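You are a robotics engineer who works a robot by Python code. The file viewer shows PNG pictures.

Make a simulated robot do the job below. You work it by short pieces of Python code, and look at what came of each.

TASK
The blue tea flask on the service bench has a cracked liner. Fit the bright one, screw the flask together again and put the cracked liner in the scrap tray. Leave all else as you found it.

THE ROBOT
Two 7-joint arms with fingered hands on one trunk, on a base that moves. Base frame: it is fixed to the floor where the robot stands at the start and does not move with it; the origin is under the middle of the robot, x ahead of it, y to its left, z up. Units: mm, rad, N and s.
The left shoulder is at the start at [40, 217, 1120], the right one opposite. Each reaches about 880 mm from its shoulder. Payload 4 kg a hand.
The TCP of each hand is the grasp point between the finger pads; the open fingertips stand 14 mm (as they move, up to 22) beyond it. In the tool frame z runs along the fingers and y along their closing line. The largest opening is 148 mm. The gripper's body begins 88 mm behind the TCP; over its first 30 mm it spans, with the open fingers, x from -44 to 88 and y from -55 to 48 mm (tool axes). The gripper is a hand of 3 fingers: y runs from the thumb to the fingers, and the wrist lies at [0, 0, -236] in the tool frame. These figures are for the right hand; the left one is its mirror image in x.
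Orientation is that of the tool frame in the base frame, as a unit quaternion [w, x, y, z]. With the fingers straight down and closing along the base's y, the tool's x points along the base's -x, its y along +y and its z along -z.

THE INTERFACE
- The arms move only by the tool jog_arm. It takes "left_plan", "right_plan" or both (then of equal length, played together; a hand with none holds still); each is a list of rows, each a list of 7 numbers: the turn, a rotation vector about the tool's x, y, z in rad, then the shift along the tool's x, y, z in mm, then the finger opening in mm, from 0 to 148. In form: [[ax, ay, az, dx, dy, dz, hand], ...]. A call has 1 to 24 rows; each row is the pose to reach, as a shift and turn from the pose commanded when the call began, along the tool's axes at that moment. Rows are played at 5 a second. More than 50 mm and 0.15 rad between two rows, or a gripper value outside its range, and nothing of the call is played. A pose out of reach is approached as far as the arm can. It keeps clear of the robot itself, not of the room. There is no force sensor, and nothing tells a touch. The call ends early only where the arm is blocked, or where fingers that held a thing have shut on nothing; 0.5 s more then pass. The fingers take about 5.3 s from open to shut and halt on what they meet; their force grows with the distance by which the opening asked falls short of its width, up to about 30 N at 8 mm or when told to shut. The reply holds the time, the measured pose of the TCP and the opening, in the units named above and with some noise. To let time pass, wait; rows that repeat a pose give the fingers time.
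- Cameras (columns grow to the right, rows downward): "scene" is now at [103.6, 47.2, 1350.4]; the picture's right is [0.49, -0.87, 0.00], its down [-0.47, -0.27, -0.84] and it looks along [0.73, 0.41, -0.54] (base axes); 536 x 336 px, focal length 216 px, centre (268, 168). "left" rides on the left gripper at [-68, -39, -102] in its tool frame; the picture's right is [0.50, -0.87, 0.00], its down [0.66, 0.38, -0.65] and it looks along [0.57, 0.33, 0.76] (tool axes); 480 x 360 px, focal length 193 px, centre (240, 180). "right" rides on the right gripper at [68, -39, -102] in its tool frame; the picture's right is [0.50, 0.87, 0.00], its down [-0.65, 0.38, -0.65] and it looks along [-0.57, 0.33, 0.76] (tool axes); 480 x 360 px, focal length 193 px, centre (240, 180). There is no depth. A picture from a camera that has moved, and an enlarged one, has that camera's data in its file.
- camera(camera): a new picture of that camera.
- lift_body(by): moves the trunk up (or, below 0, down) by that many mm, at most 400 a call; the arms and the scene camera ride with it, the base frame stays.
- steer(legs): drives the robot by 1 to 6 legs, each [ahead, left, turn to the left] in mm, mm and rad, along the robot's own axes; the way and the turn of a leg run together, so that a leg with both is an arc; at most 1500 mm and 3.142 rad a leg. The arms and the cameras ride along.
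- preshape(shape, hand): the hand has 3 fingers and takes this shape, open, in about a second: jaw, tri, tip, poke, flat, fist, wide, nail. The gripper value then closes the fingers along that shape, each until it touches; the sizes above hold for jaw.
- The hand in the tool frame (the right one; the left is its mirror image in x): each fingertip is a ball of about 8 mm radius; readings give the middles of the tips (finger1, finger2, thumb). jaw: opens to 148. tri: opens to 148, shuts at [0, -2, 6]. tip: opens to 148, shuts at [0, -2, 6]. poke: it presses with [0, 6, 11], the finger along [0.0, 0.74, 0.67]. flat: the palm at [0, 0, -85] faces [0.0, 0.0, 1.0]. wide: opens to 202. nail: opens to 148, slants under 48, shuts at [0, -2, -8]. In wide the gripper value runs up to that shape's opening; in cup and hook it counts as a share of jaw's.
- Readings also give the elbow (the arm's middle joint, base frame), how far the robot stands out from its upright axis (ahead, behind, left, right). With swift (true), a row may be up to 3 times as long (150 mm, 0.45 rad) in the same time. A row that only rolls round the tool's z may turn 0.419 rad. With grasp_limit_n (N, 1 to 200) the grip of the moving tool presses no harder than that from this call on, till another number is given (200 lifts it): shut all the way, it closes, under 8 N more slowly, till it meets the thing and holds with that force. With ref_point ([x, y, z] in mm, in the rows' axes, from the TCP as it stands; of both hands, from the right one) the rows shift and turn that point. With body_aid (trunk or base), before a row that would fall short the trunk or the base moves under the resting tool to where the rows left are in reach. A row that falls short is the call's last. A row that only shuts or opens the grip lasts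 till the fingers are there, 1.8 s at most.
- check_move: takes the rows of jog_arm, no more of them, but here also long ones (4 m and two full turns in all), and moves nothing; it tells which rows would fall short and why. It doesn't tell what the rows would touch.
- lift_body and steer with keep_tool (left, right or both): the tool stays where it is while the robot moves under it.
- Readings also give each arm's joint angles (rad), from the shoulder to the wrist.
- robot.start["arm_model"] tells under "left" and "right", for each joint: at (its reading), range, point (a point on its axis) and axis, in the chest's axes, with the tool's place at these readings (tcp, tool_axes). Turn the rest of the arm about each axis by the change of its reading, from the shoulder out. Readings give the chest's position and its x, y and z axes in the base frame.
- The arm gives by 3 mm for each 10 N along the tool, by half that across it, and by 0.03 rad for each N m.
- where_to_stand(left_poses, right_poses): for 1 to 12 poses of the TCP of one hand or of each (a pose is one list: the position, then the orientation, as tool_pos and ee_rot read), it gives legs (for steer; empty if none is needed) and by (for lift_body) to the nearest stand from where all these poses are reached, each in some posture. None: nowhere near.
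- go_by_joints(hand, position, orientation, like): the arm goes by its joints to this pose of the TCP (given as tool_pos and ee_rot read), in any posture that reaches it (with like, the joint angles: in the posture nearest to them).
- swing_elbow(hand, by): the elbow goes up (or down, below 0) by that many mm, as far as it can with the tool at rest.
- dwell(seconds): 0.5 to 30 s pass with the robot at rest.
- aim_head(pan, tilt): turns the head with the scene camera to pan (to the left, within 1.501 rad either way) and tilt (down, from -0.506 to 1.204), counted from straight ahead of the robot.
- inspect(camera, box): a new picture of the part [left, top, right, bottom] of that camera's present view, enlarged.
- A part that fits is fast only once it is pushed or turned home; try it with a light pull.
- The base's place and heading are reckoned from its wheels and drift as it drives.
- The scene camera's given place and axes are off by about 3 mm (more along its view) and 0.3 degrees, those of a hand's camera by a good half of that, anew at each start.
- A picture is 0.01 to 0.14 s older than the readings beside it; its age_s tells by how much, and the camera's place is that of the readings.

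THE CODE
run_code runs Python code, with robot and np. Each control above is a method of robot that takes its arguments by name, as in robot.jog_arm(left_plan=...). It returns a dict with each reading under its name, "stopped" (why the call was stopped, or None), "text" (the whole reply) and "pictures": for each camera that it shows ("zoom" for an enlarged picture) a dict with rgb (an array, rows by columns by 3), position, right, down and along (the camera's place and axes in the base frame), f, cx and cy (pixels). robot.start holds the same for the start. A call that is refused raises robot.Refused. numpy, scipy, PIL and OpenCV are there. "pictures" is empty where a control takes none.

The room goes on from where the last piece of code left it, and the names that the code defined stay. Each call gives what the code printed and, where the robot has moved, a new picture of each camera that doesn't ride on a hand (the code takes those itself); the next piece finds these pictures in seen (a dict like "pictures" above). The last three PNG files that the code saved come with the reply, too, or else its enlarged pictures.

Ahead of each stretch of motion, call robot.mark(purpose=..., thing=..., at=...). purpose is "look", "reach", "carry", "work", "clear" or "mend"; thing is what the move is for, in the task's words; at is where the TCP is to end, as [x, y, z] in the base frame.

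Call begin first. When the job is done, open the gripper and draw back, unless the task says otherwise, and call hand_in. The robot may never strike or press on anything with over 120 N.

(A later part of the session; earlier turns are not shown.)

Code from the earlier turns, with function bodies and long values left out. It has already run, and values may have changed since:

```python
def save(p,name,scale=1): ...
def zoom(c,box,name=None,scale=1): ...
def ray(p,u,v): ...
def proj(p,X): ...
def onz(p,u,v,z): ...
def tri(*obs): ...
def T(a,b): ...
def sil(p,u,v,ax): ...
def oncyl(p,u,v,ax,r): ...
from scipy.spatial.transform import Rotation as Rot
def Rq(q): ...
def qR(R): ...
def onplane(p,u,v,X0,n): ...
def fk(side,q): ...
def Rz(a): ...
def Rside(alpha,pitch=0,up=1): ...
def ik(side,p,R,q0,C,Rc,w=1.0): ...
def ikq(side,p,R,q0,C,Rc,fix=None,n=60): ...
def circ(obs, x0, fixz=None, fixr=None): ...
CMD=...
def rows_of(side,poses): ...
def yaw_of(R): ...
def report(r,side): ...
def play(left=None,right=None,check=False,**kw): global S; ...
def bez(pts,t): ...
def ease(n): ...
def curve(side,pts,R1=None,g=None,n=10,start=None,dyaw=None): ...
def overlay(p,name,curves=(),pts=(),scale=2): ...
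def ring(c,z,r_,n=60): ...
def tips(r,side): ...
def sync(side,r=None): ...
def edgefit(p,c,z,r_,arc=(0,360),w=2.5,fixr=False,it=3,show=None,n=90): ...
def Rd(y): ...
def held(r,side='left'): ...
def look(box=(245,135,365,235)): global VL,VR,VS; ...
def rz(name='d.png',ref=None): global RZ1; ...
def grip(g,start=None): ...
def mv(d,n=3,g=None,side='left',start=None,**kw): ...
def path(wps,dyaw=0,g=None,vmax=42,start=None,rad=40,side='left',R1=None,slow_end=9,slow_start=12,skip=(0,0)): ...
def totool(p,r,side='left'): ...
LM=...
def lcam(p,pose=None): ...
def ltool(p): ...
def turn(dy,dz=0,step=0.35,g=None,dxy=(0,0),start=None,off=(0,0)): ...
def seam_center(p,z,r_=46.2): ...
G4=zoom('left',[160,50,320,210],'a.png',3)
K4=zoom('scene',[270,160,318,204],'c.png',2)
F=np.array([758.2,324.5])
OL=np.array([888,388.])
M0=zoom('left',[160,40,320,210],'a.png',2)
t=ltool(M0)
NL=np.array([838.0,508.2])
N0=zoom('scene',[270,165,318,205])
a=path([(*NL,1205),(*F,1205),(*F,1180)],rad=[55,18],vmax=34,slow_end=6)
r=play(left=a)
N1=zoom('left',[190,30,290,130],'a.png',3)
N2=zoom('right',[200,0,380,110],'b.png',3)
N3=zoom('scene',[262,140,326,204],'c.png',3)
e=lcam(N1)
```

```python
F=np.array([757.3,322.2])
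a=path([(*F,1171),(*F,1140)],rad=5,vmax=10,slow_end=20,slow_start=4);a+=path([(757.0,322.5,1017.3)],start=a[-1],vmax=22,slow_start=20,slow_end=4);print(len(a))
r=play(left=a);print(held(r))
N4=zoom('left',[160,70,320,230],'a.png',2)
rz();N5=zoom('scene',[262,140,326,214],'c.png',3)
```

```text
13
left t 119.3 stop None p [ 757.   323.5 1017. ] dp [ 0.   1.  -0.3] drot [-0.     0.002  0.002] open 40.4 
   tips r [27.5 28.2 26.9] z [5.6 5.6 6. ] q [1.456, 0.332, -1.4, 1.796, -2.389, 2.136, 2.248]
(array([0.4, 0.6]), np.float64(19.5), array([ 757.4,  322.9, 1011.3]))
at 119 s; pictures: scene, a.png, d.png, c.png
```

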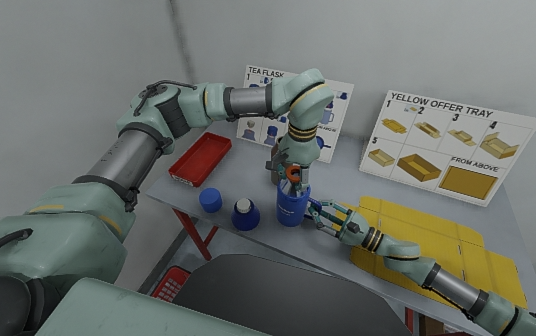

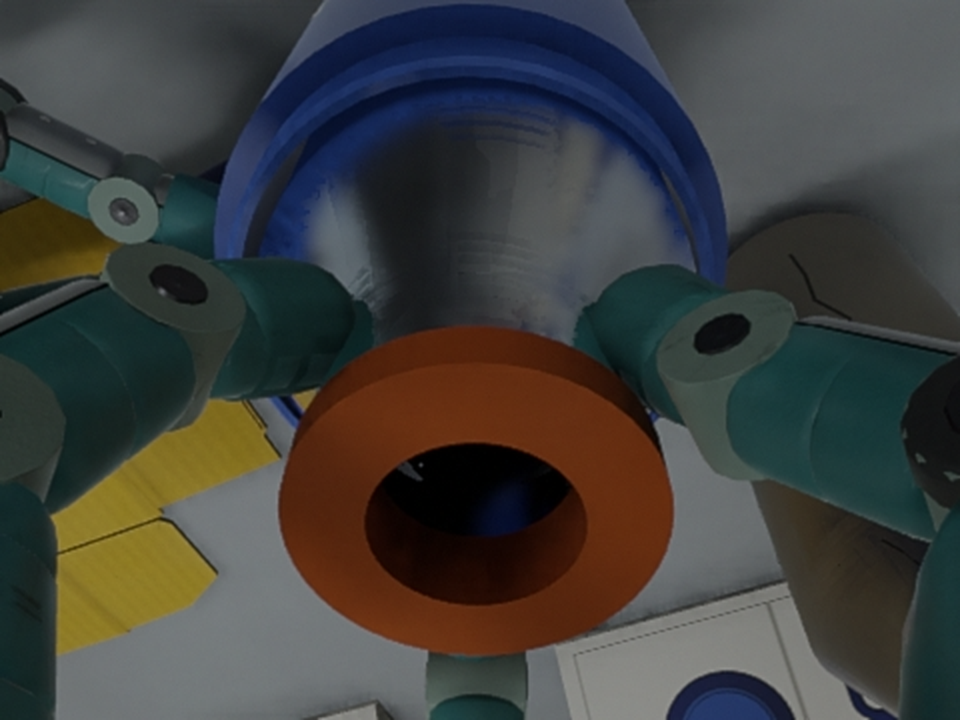

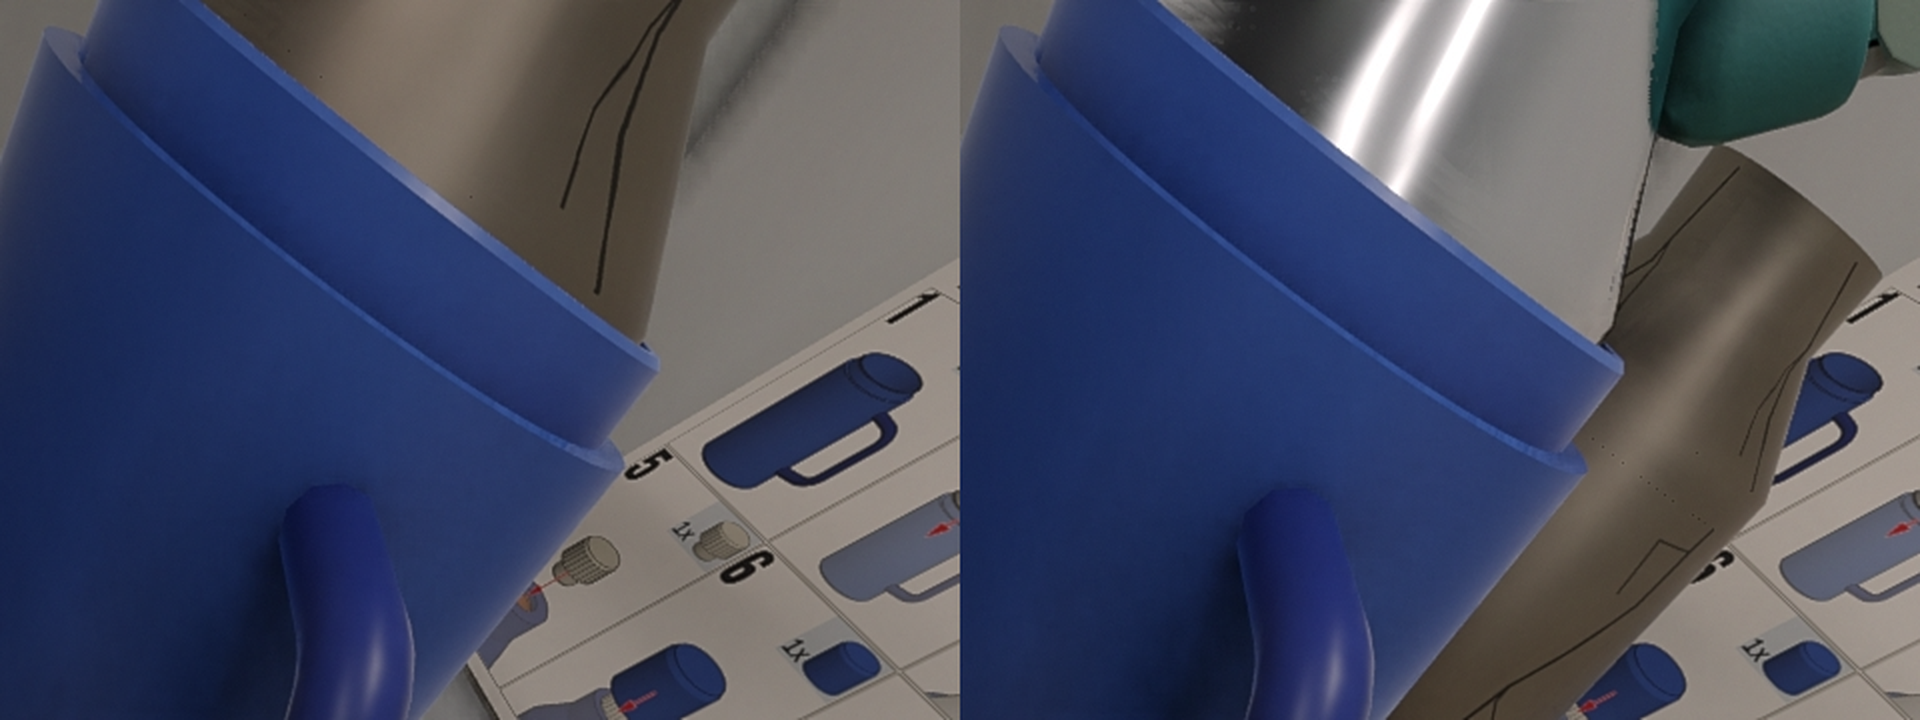

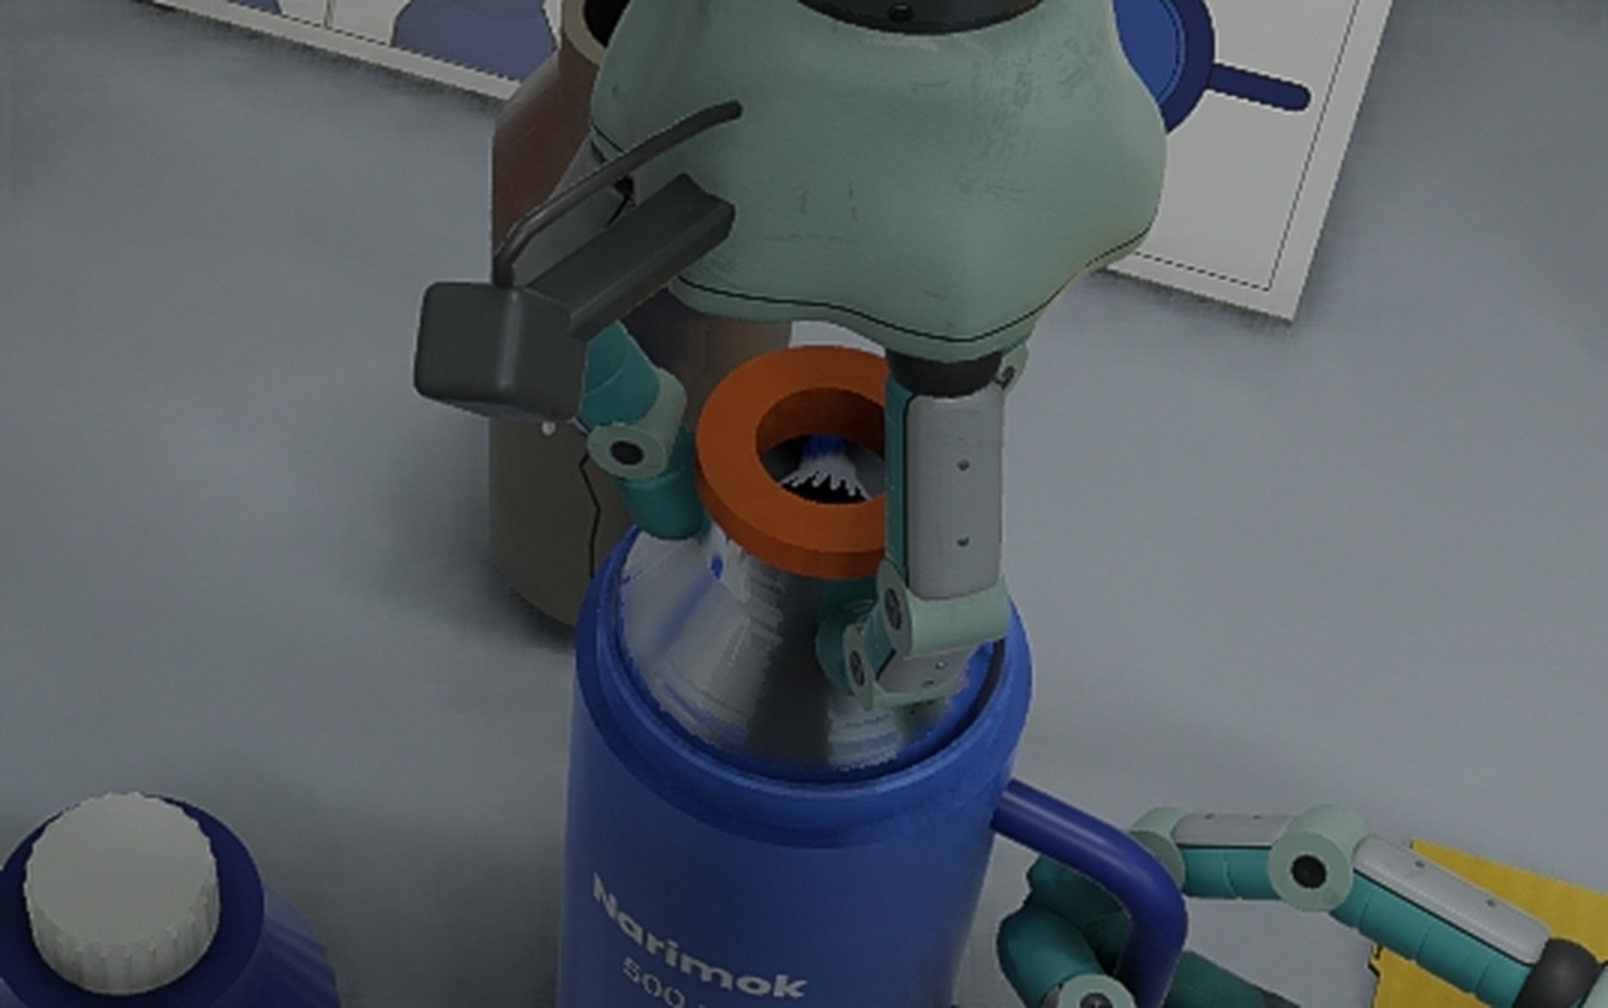

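```python
print('ring in tool',circ([(ltool(N4),[(365,523),(476,442),(587,523),(476,605)],2)],[0,0,-15,14.2],fixr=14.2))
robot.mark(purpose='work',thing='bright liner (press home)',at=[757,322.5,1014])
a=mv([0,0,-3.5],2);a+=grip(68,a[-1])
r=play(left=a)
robot.mark(purpose='clear',thing='bright liner',at=[757,322.5,1062])
r=play(left=path([(757,322.5,1062)],g=106,slow_end=20))
N6=zoom('left',[160,50,320,210],'a.png',3);rz();N7=zoom('scene',[270,160,318,204],'c.png',3)
e=lcam(N6);e0=lcam(G4,(np.array([758,325,1062.]),CMD['left'][1]))
for nm,pp in (('new',e),('old',e0)):
    print(nm,edgefit(pp,pp['position'][:2]-(CMD['left'][1]@LM['position'])[:2],1034,25.3,w=3,arc=(-120,60)),edgefit(pp,pp['position'][:2]-(CMD['left'][1]@LM['position'])[:2],981,39.3,w=1.5,arc=(50,250)))
```

```text
ring in tool (array([  0.4,   0.6, -18. ,  14.2]), 0.02)
left t 120.7 stop None p [ 757.3  322.9 1013.8] dp [0.3 0.4 0. ] drot [-0.     0.002  0.002] open 68.1 
   tips r [42.1 41.9 42.2] z [6.3 6.2 6.6] q [1.449, 0.33, -1.403, 1.794, -2.395, 2.131, 2.25]
left t 122.2 stop None p [ 756.6  322.7 1060.9] dp [-0.4  0.2 -1.1] drot [-0.     0.002  0.002] open 104.3 
   tips r [59.3 60.1 61.5] z [6.3 6.1 6.2] q [1.532, 0.321, -1.36, 1.78, -2.353, 2.215, 2.208]
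new (array([758.12, 323.66]), 25.19, 1.0) (array([756.56, 322.17]), 39.84, 0.91)
old (array([757.08, 324.76]), 25.2, 1.0) (array([757.47, 324.59]), 39.77, 1.0)
at 122 s; pictures: scene, a.png, d.png, c.png
```

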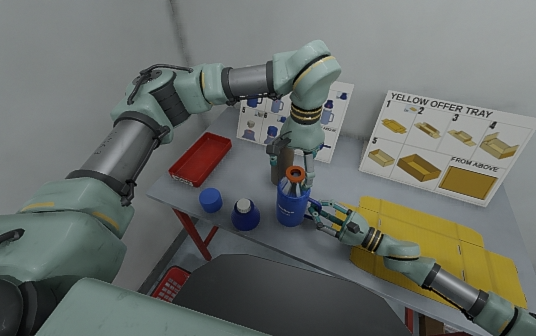

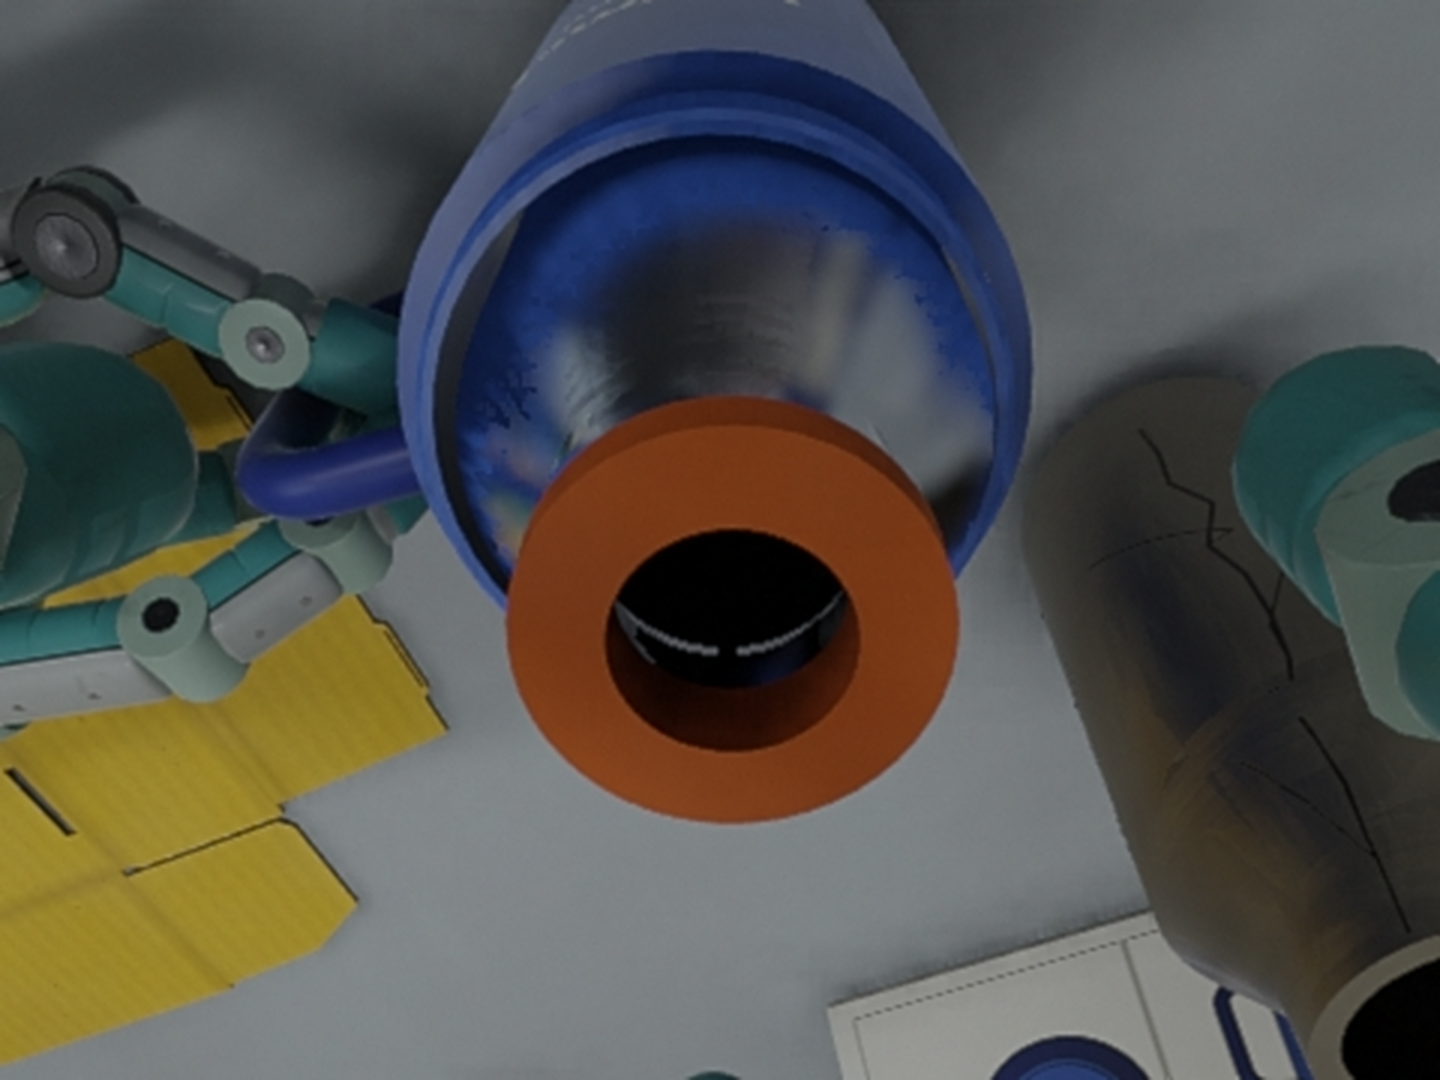

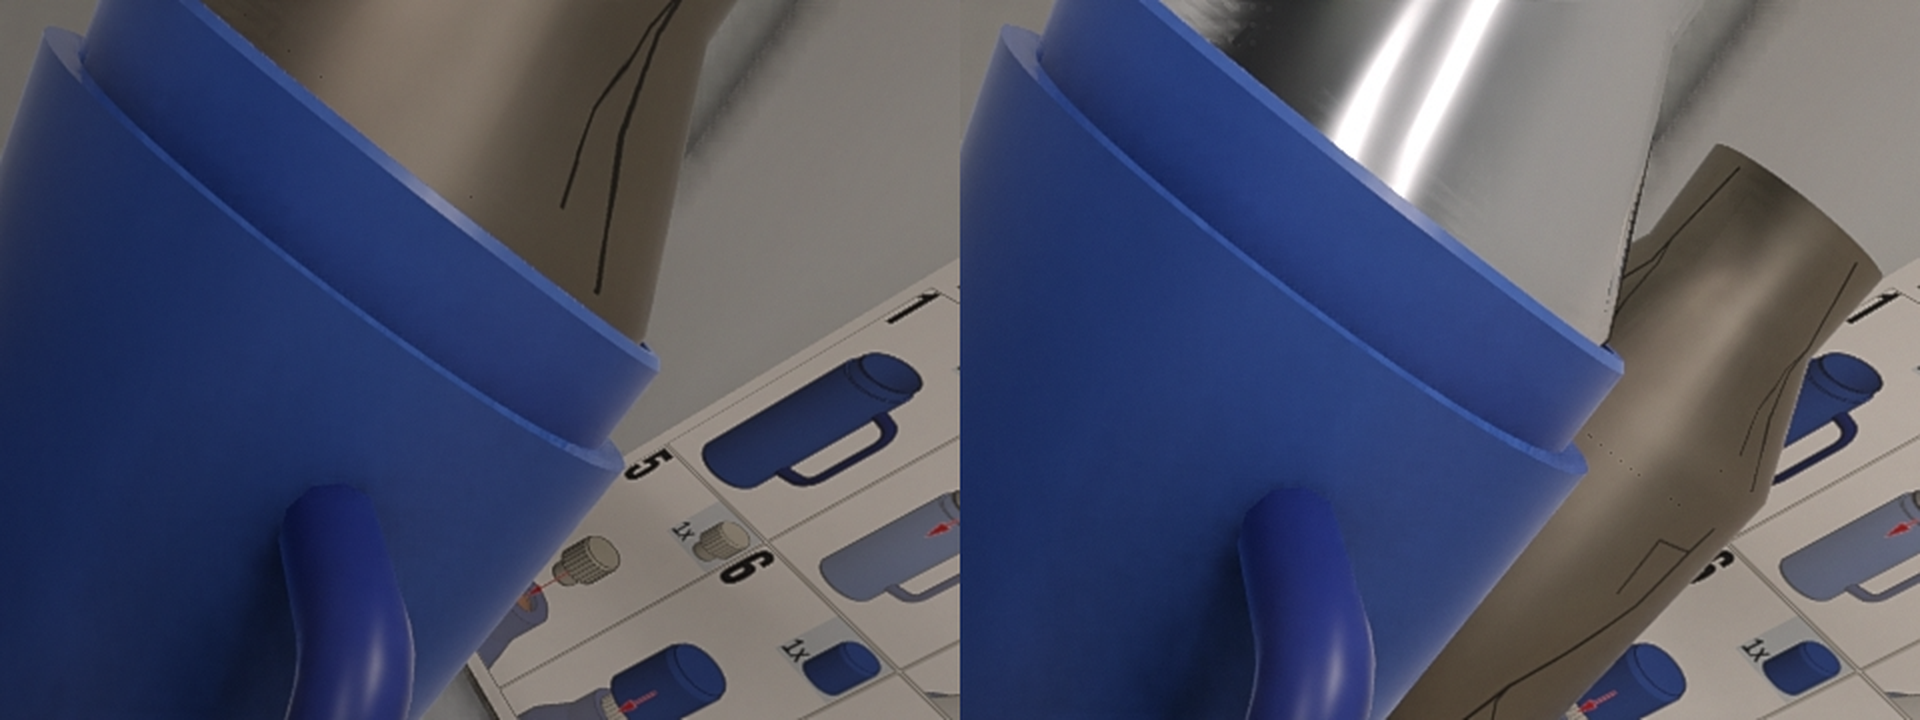

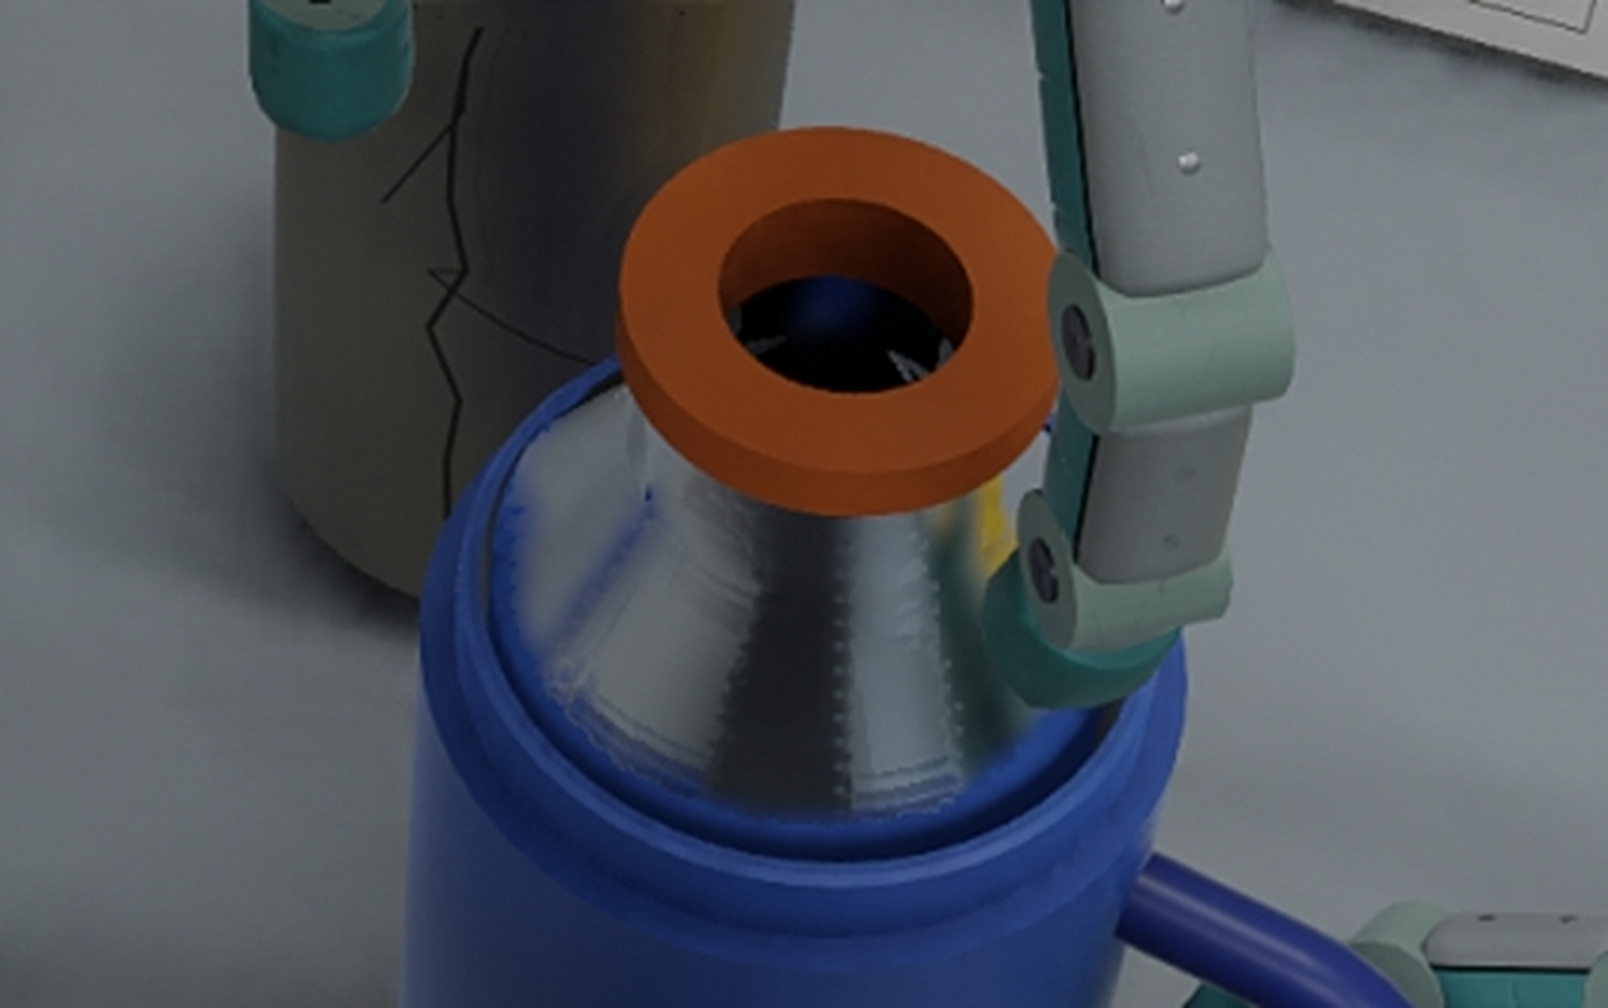

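```python
SHP=np.array([703.5,458.])
robot.mark(purpose='reach',thing='shoulder of the blue tea flask',at=[703.5,458,836.5])
a=path([(752,335,1078),(*SHP,1070),(*SHP,836.5)],rad=[12,35],g=108,slow_end=7);print(len(a))
r=play(left=a);O0=robot.camera(camera='left')['pictures']['left'];save(O0,'a.png',2)
r=play(left=grip(80),grasp_limit_n=20);print(held(r))
O1=robot.camera(camera='left')['pictures']['left'];save(O1,'b.png',2)
O2=zoom('scene',[270,160,318,204],'c.png',2)
print(edgefit(O2,F,982,39.3,w=1.5,arc=(100,270)),edgefit(O2,F,1034,14.2,w=2.5))
```

```text
13
left t 125.8 stop None p [703.7 458.5 836.9] dp [0.2 0.5 0.4] drot [-0.002  0.002  0.002] open 107.7 
   tips r [61.1 61.1 61.5] z [6.1 6.7 6.4] q [1.044, 0.702, -1.457, 1.967, -2.604, 1.827, 2.218]
left t 126.9 stop None p [703.8 458.2 836.5] dp [0.3 0.2 0. ] drot [-0.     0.002  0.002] open 87.4 
   tips r [51.2 49.8 52.6] z [6.6 6.5 6.3] q [1.044, 0.7, -1.457, 1.965, -2.606, 1.827, 2.218]
(array([-0.8, -1.4]), np.float64(43.2), array([703. , 459.6, 830. ]))
(array([757.15, 322.8 ]), 39.28, 1.0) (array([758.61, 323.9 ]), 14.15, 1.0)
at 127 s; pictures: scene, a.png, b.png, c.png
```

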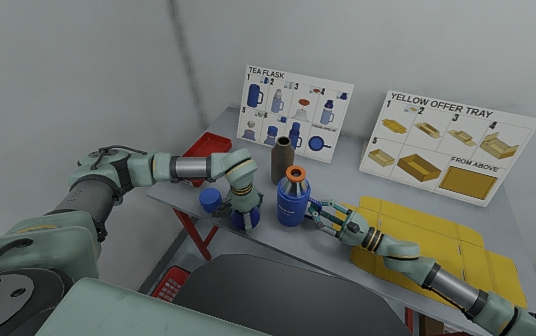

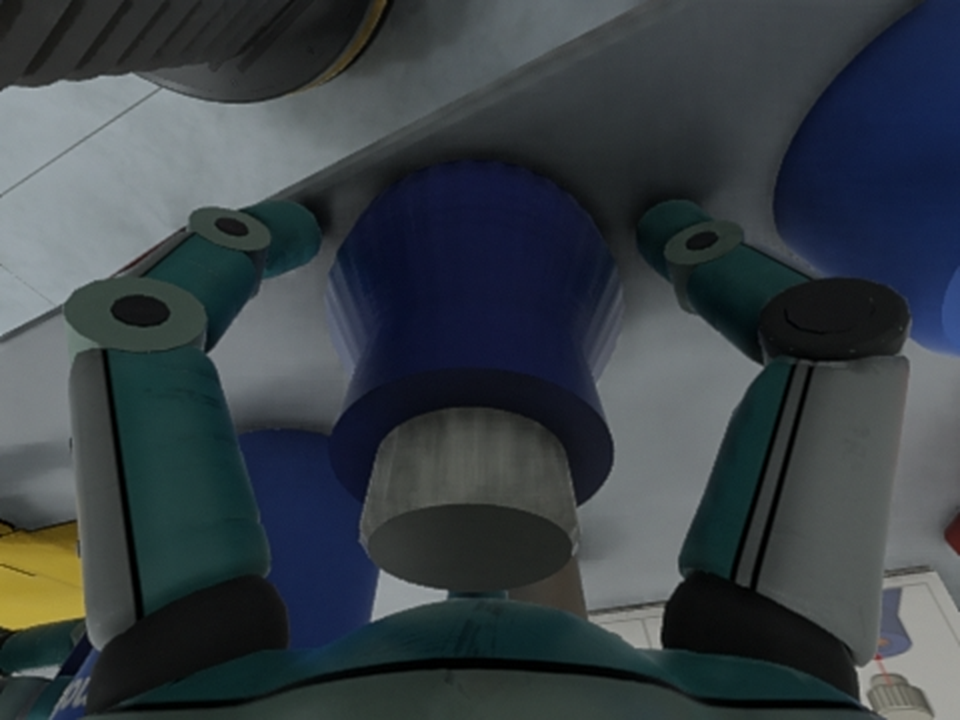

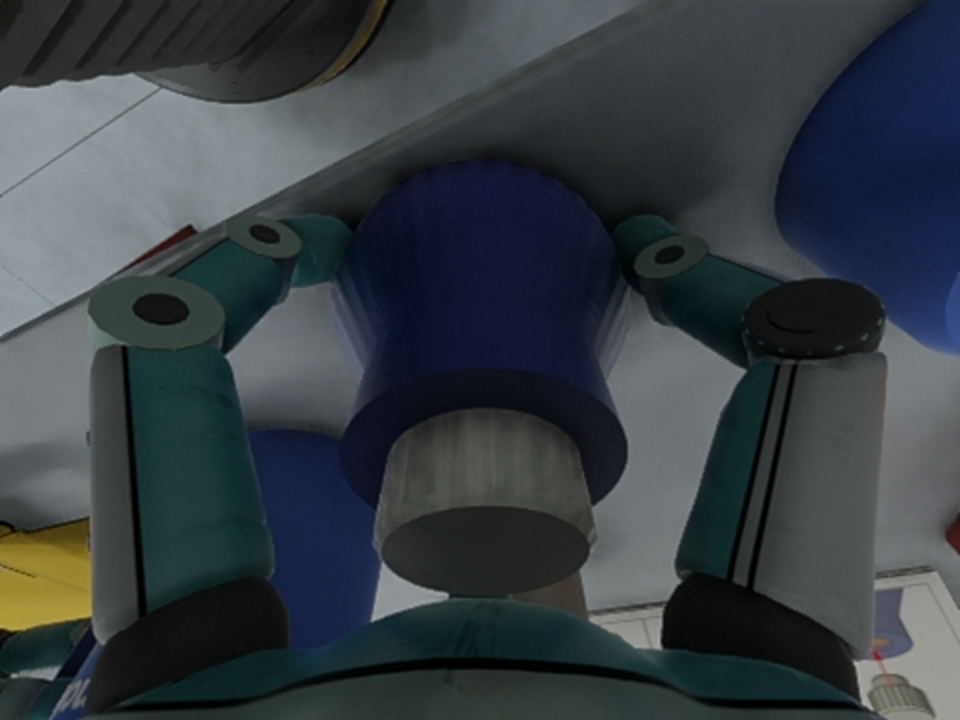

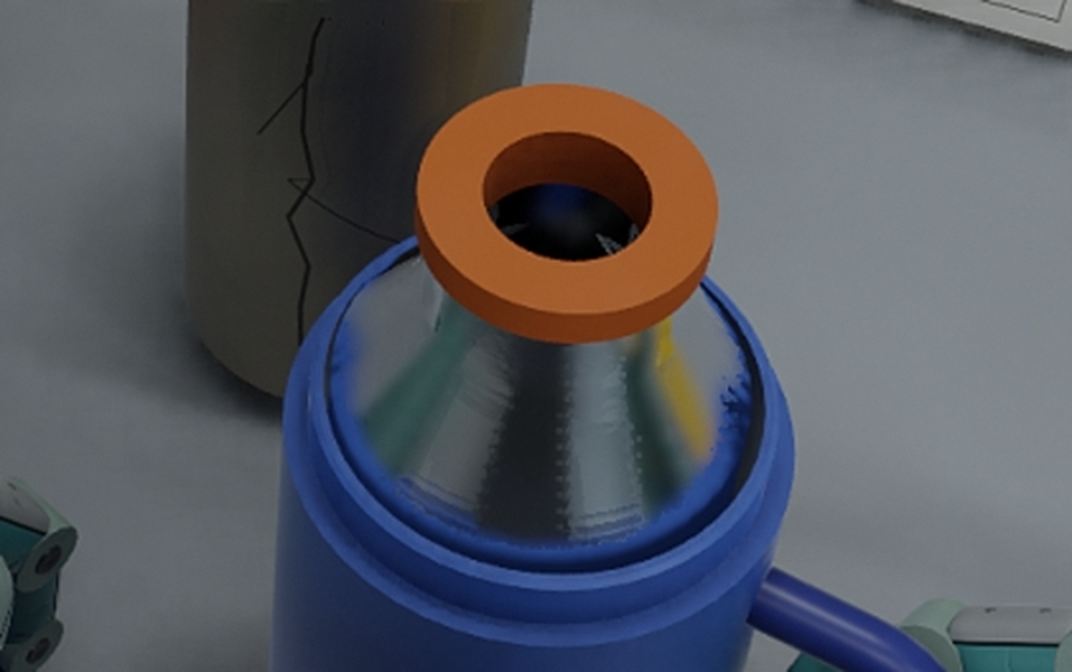

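```python
F=np.array([757.3,322.8]);OFF=np.array([0,-1.3])
print(yaw_of(CMD['left'][1])%(2*np.pi))
T_=F-(Rd(3.6)@np.r_[OFF,0])[:2]
robot.mark(purpose='carry',thing='shoulder of the blue tea flask',at=[T_[0],T_[1],991])
a=path([(*SHP,1095),(*T_,1095),(*T_,1004)],rad=[70,35],dyaw=0.45,skip=(4,5),vmax=36,slow_end=3.5);print(len(a))
r=play(left=a);print(held(r))
Q1=zoom('left',[160,50,320,190],'a.png',3)
Q2=zoom('right',[200,0,380,110],'b.png',3)
Q3=zoom('scene',[266,160,322,210],'c.png',3)
```

```text
3.15
19
left t 131.2 stop None p [ 757.4  321.  1003.9] dp [-0.5 -0.6 -0.1] drot [ 0.004  0.001 -0.   ] open 87.3 
   tips r [51.4 50.6 52.6] z [6.  6.4 6.3] q [1.382, 0.312, -1.344, 1.782, -2.505, 2.218, 2.632]
(array([-0.5, -1.1]), np.float64(43.5), array([756.5, 321.8, 997.7]))
at 131 s; pictures: scene, a.png, b.png, c.png
```

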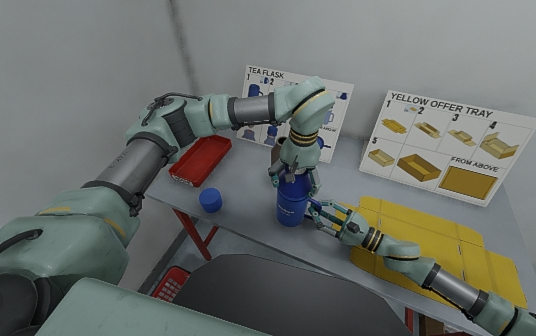

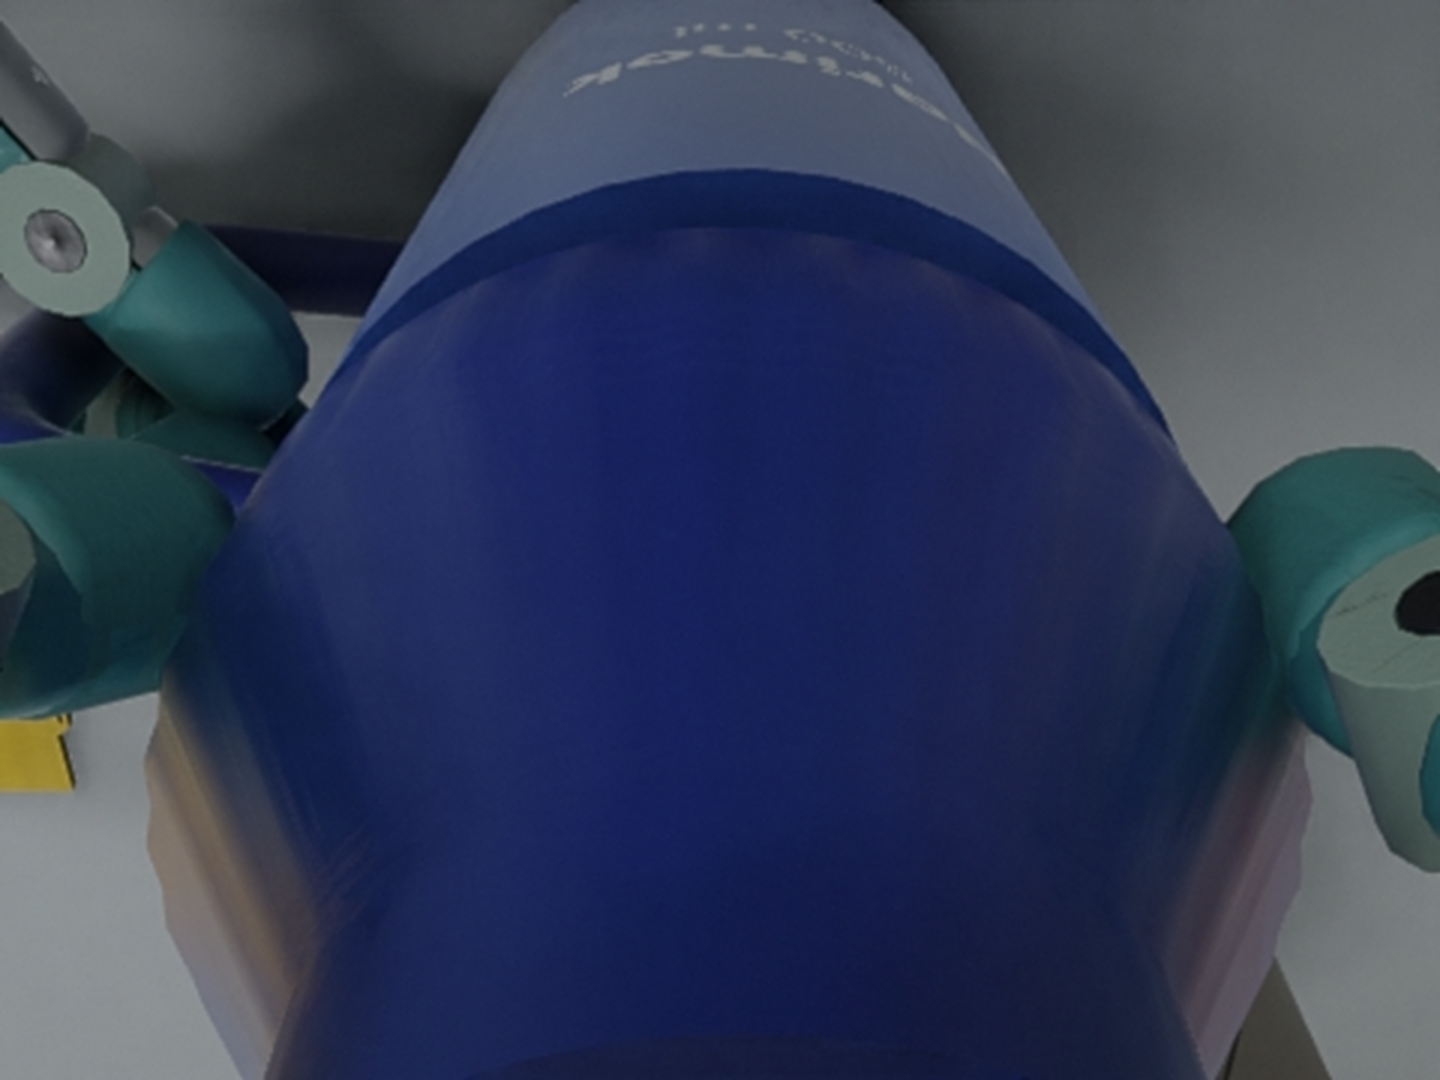

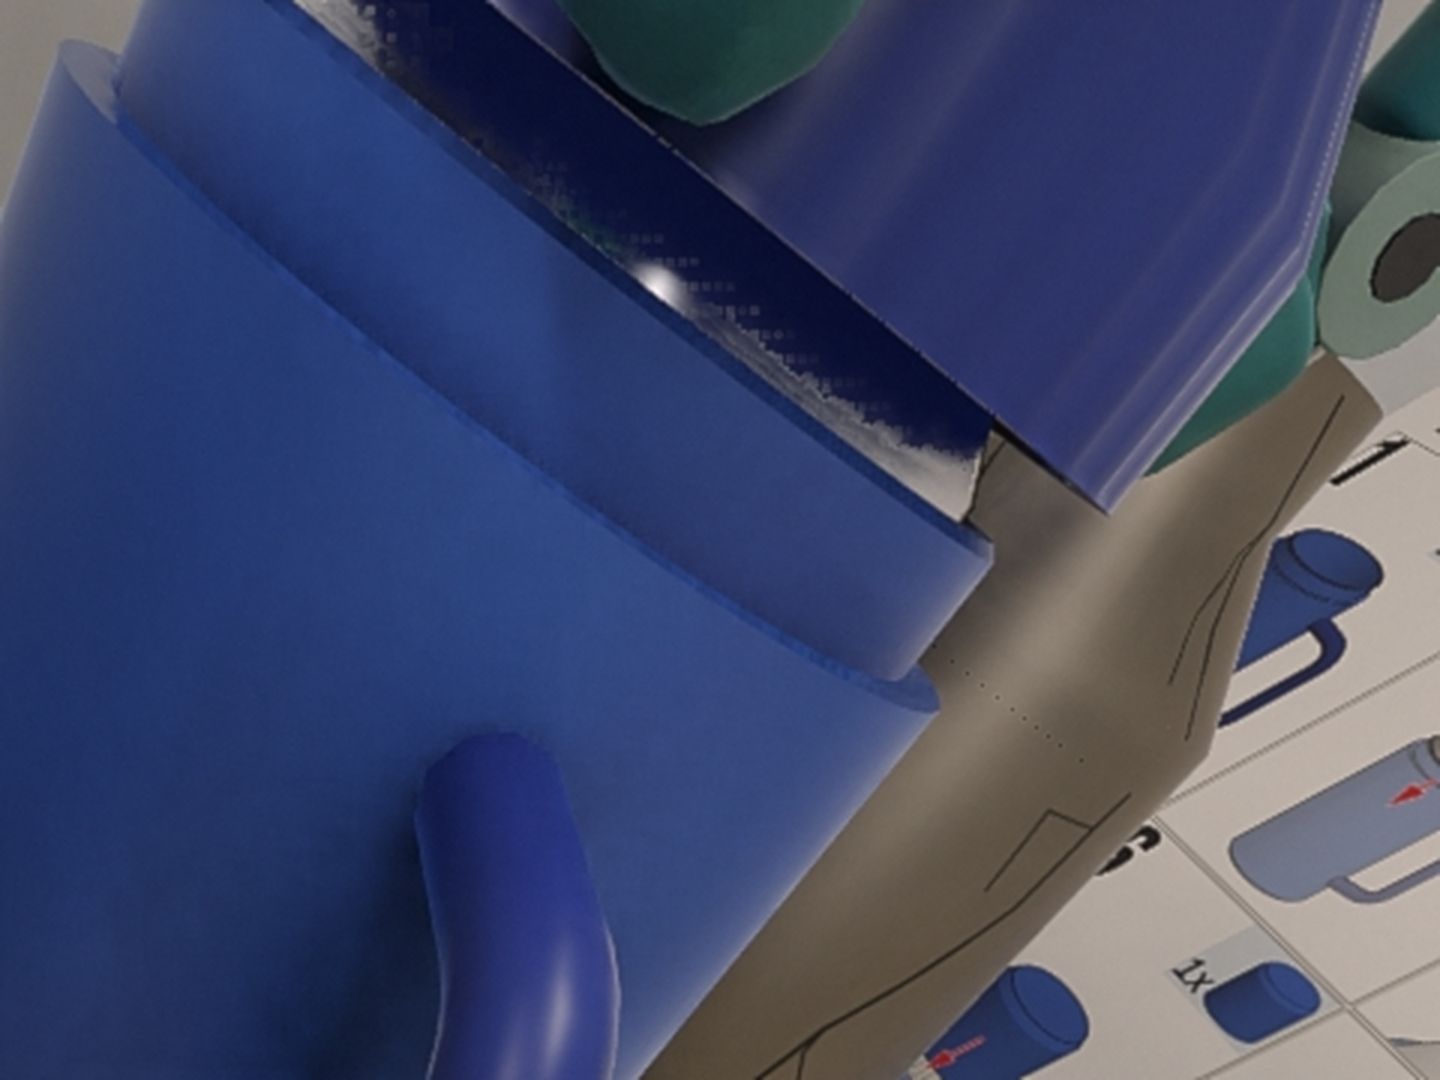

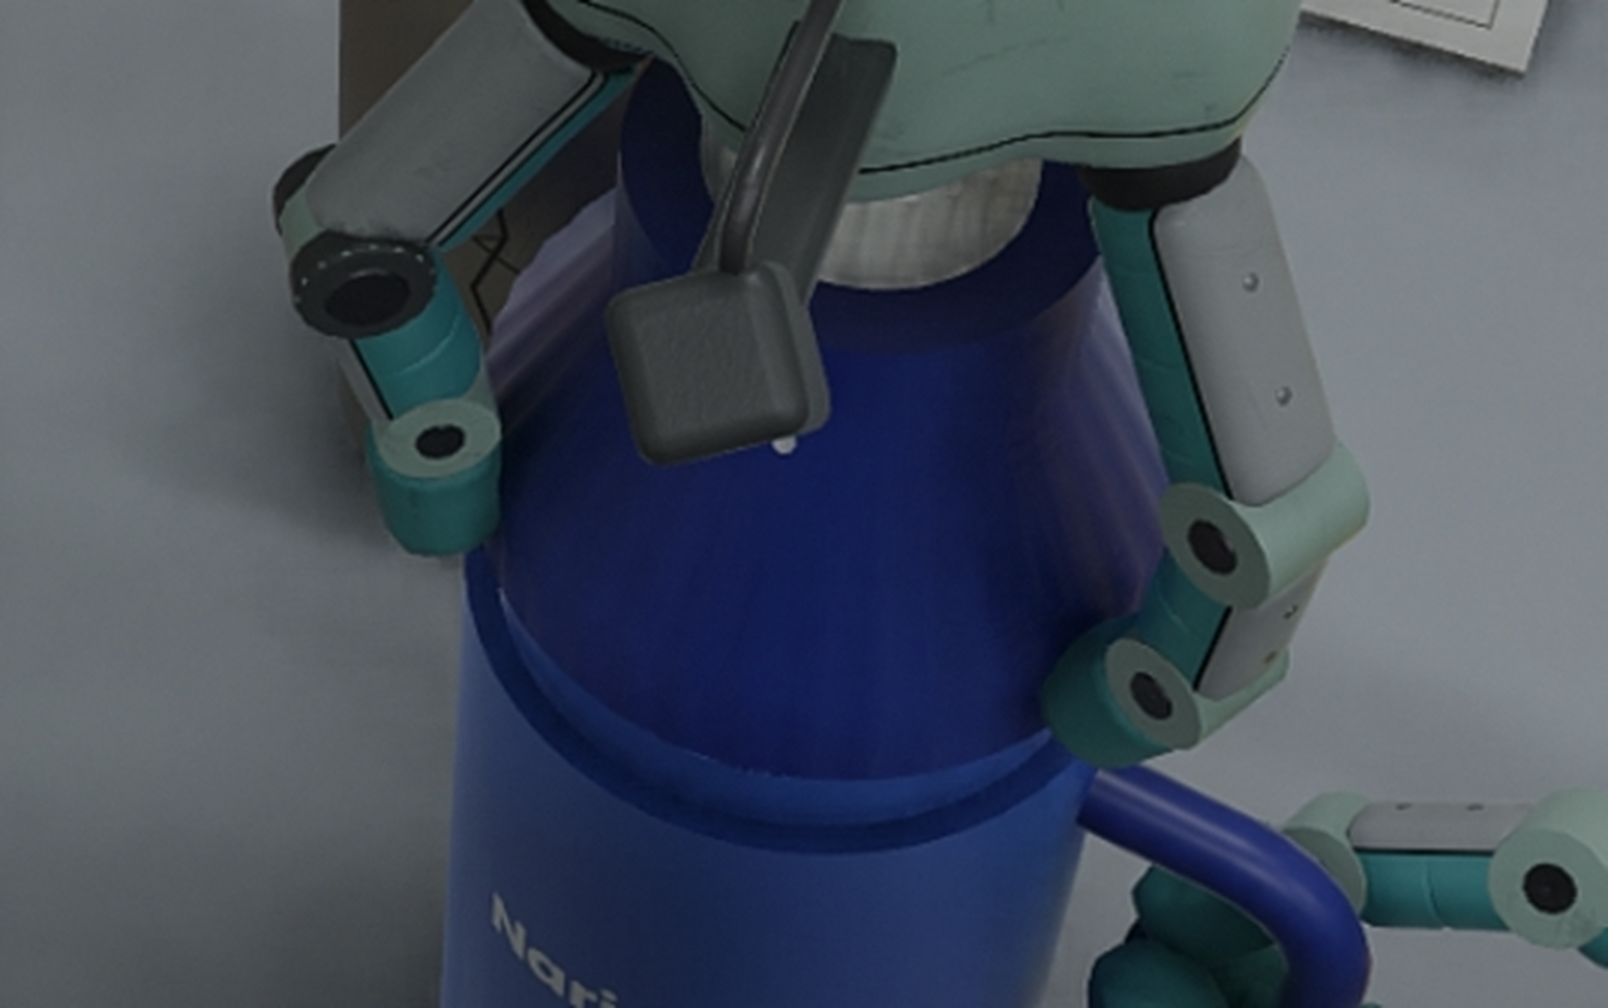

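```python
for uv in [(1110,513),(1305,275),(941,705),(58,45)]: print(sil(Q2,uv[0]/3,uv[1]/3,F))
e=lcam(Q1)
print('L step',circ([(e,[(370,330),(540,208),(735,168),(930,207),(1110,337)],3)],[757,322,970,46.5],fixz=969.5,fixr=46.7))
print('L shoulder',circ([(e,[(350,366),(520,262),(730,227),(940,265),(1120,378)],3)],[757,322,987,46.5],fixz=987.5,fixr=46.9))
print('S step',circ([(Q3,[(480,640),(600,785),(830,854),(960,836),(1060,790)],3)],[757,322,970,46.5],fixz=969.5,fixr=46.7))
print('S shoulder',circ([(Q3,[(503,595),(620,715),(835,781),(950,768),(1050,728)],3)],[757,322,970,46.5],fixz=987.5,fixr=46.9))
```

```text
(-46.5, 988.1)
(-46.4, 1006.3)
(-45.8, 970.1)
(46.9, 969.5)
L step (array([756.6, 323.3, 969.5,  46.7]), 0.11)
L shoulder (array([756.6, 322.5, 987.5,  46.9]), 0.09)
S step (array([757.9, 322. , 969.5,  46.7]), 0.73)
S shoulder (array([758.2, 321.9, 987.5,  46.9]), 0.12)
at 131 s; pictures: none, as the robot has not moved
```

```python
r=play(left=mv([-0.3,0.4,-14],4));print(held(r))
Q4=zoom('right',[200,0,380,110],'b.png',3)
```

```text
left t 132.4 stop None p [757.7 319.4 995.3] dp [ 0.1 -2.6  5.3] drot [ 0.015 -0.001 -0.002] open 87.0 
   tips r [49.9 50.6 53.8] z [5.1 6.4 6.1] q [1.372, 0.307, -1.356, 1.773, -2.515, 2.208, 2.632]
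(array([ 0.4, -2.4]), np.float64(43.4), array([757. , 321.8, 989.5]))
at 132 s; pictures: scene, b.png
```

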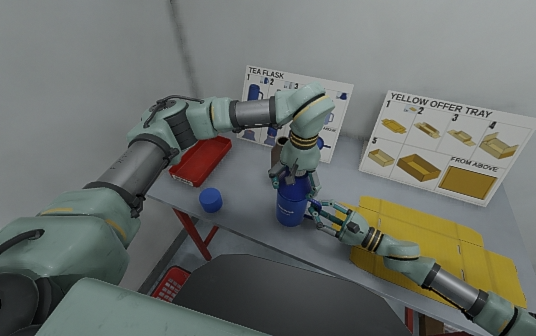

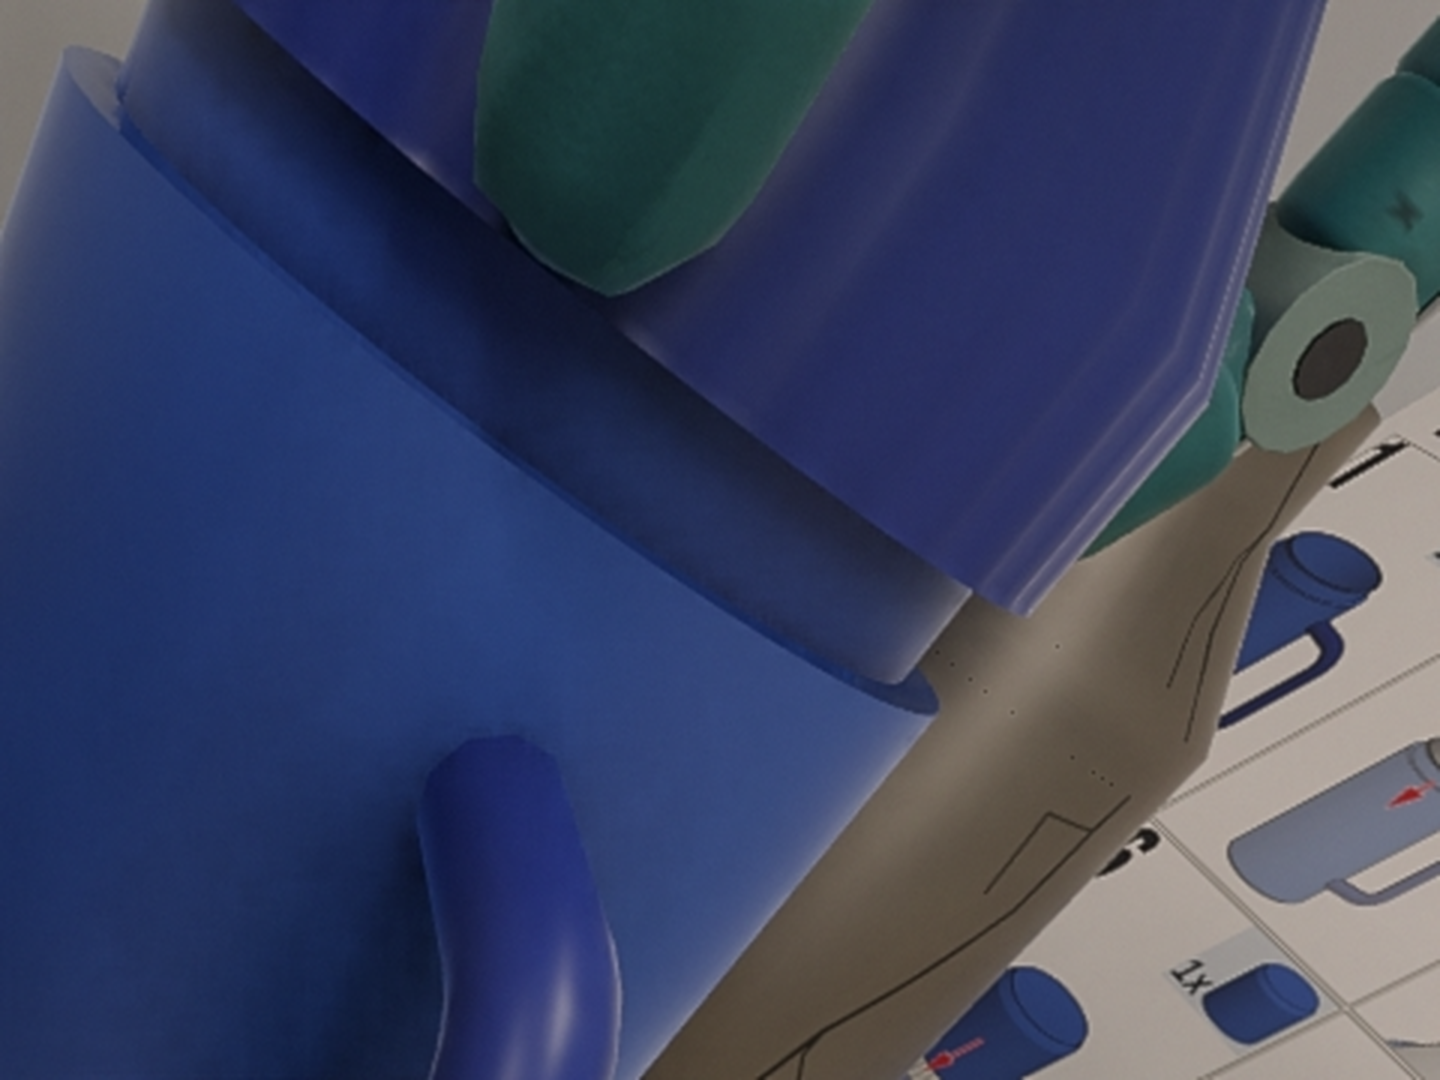

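```python
robot.mark(purpose='mend',thing='shoulder of the blue tea flask (seat on thread)',at=[758,322,991])
p0,R0,g0=CMD['left'];u=np.array([0.72,0.69,0]);ax=np.cross([0,0,1],u)
def lean(z,ang,sh):
    Rr=Rot.from_rotvec(ax*ang).as_matrix();piv=np.array([p0[0],p0[1],z-17])
    return (piv+Rr@np.array([0,0,17.])+u*sh,Rr@R0,g0)
a=[lean(995,0.005,0),lean(997.5,0.02,0.2),lean(996,0.03,0.3),lean(993,0.03,0.3),lean(991,0.03,0.3)]
r=play(left=a);print(held(r))
Q4=zoom('right',[200,0,380,110],'b.png',3)
```

```text
left t 134.1 stop None p [757.8 321.8 992. ] dp [-0.4 -0.8  1. ] drot [ 0.009 -0.006 -0.   ] open 87.5 
   tips r [49.6 50.3 53.8] z [6.3 5.2 6.1] q [1.353, 0.319, -1.339, 1.772, -2.503, 2.192, 2.625]
(array([ 0.4, -2.7]), np.float64(43.1), array([756.9, 324.3, 986.1]))
at 134 s; pictures: scene, b.png
```

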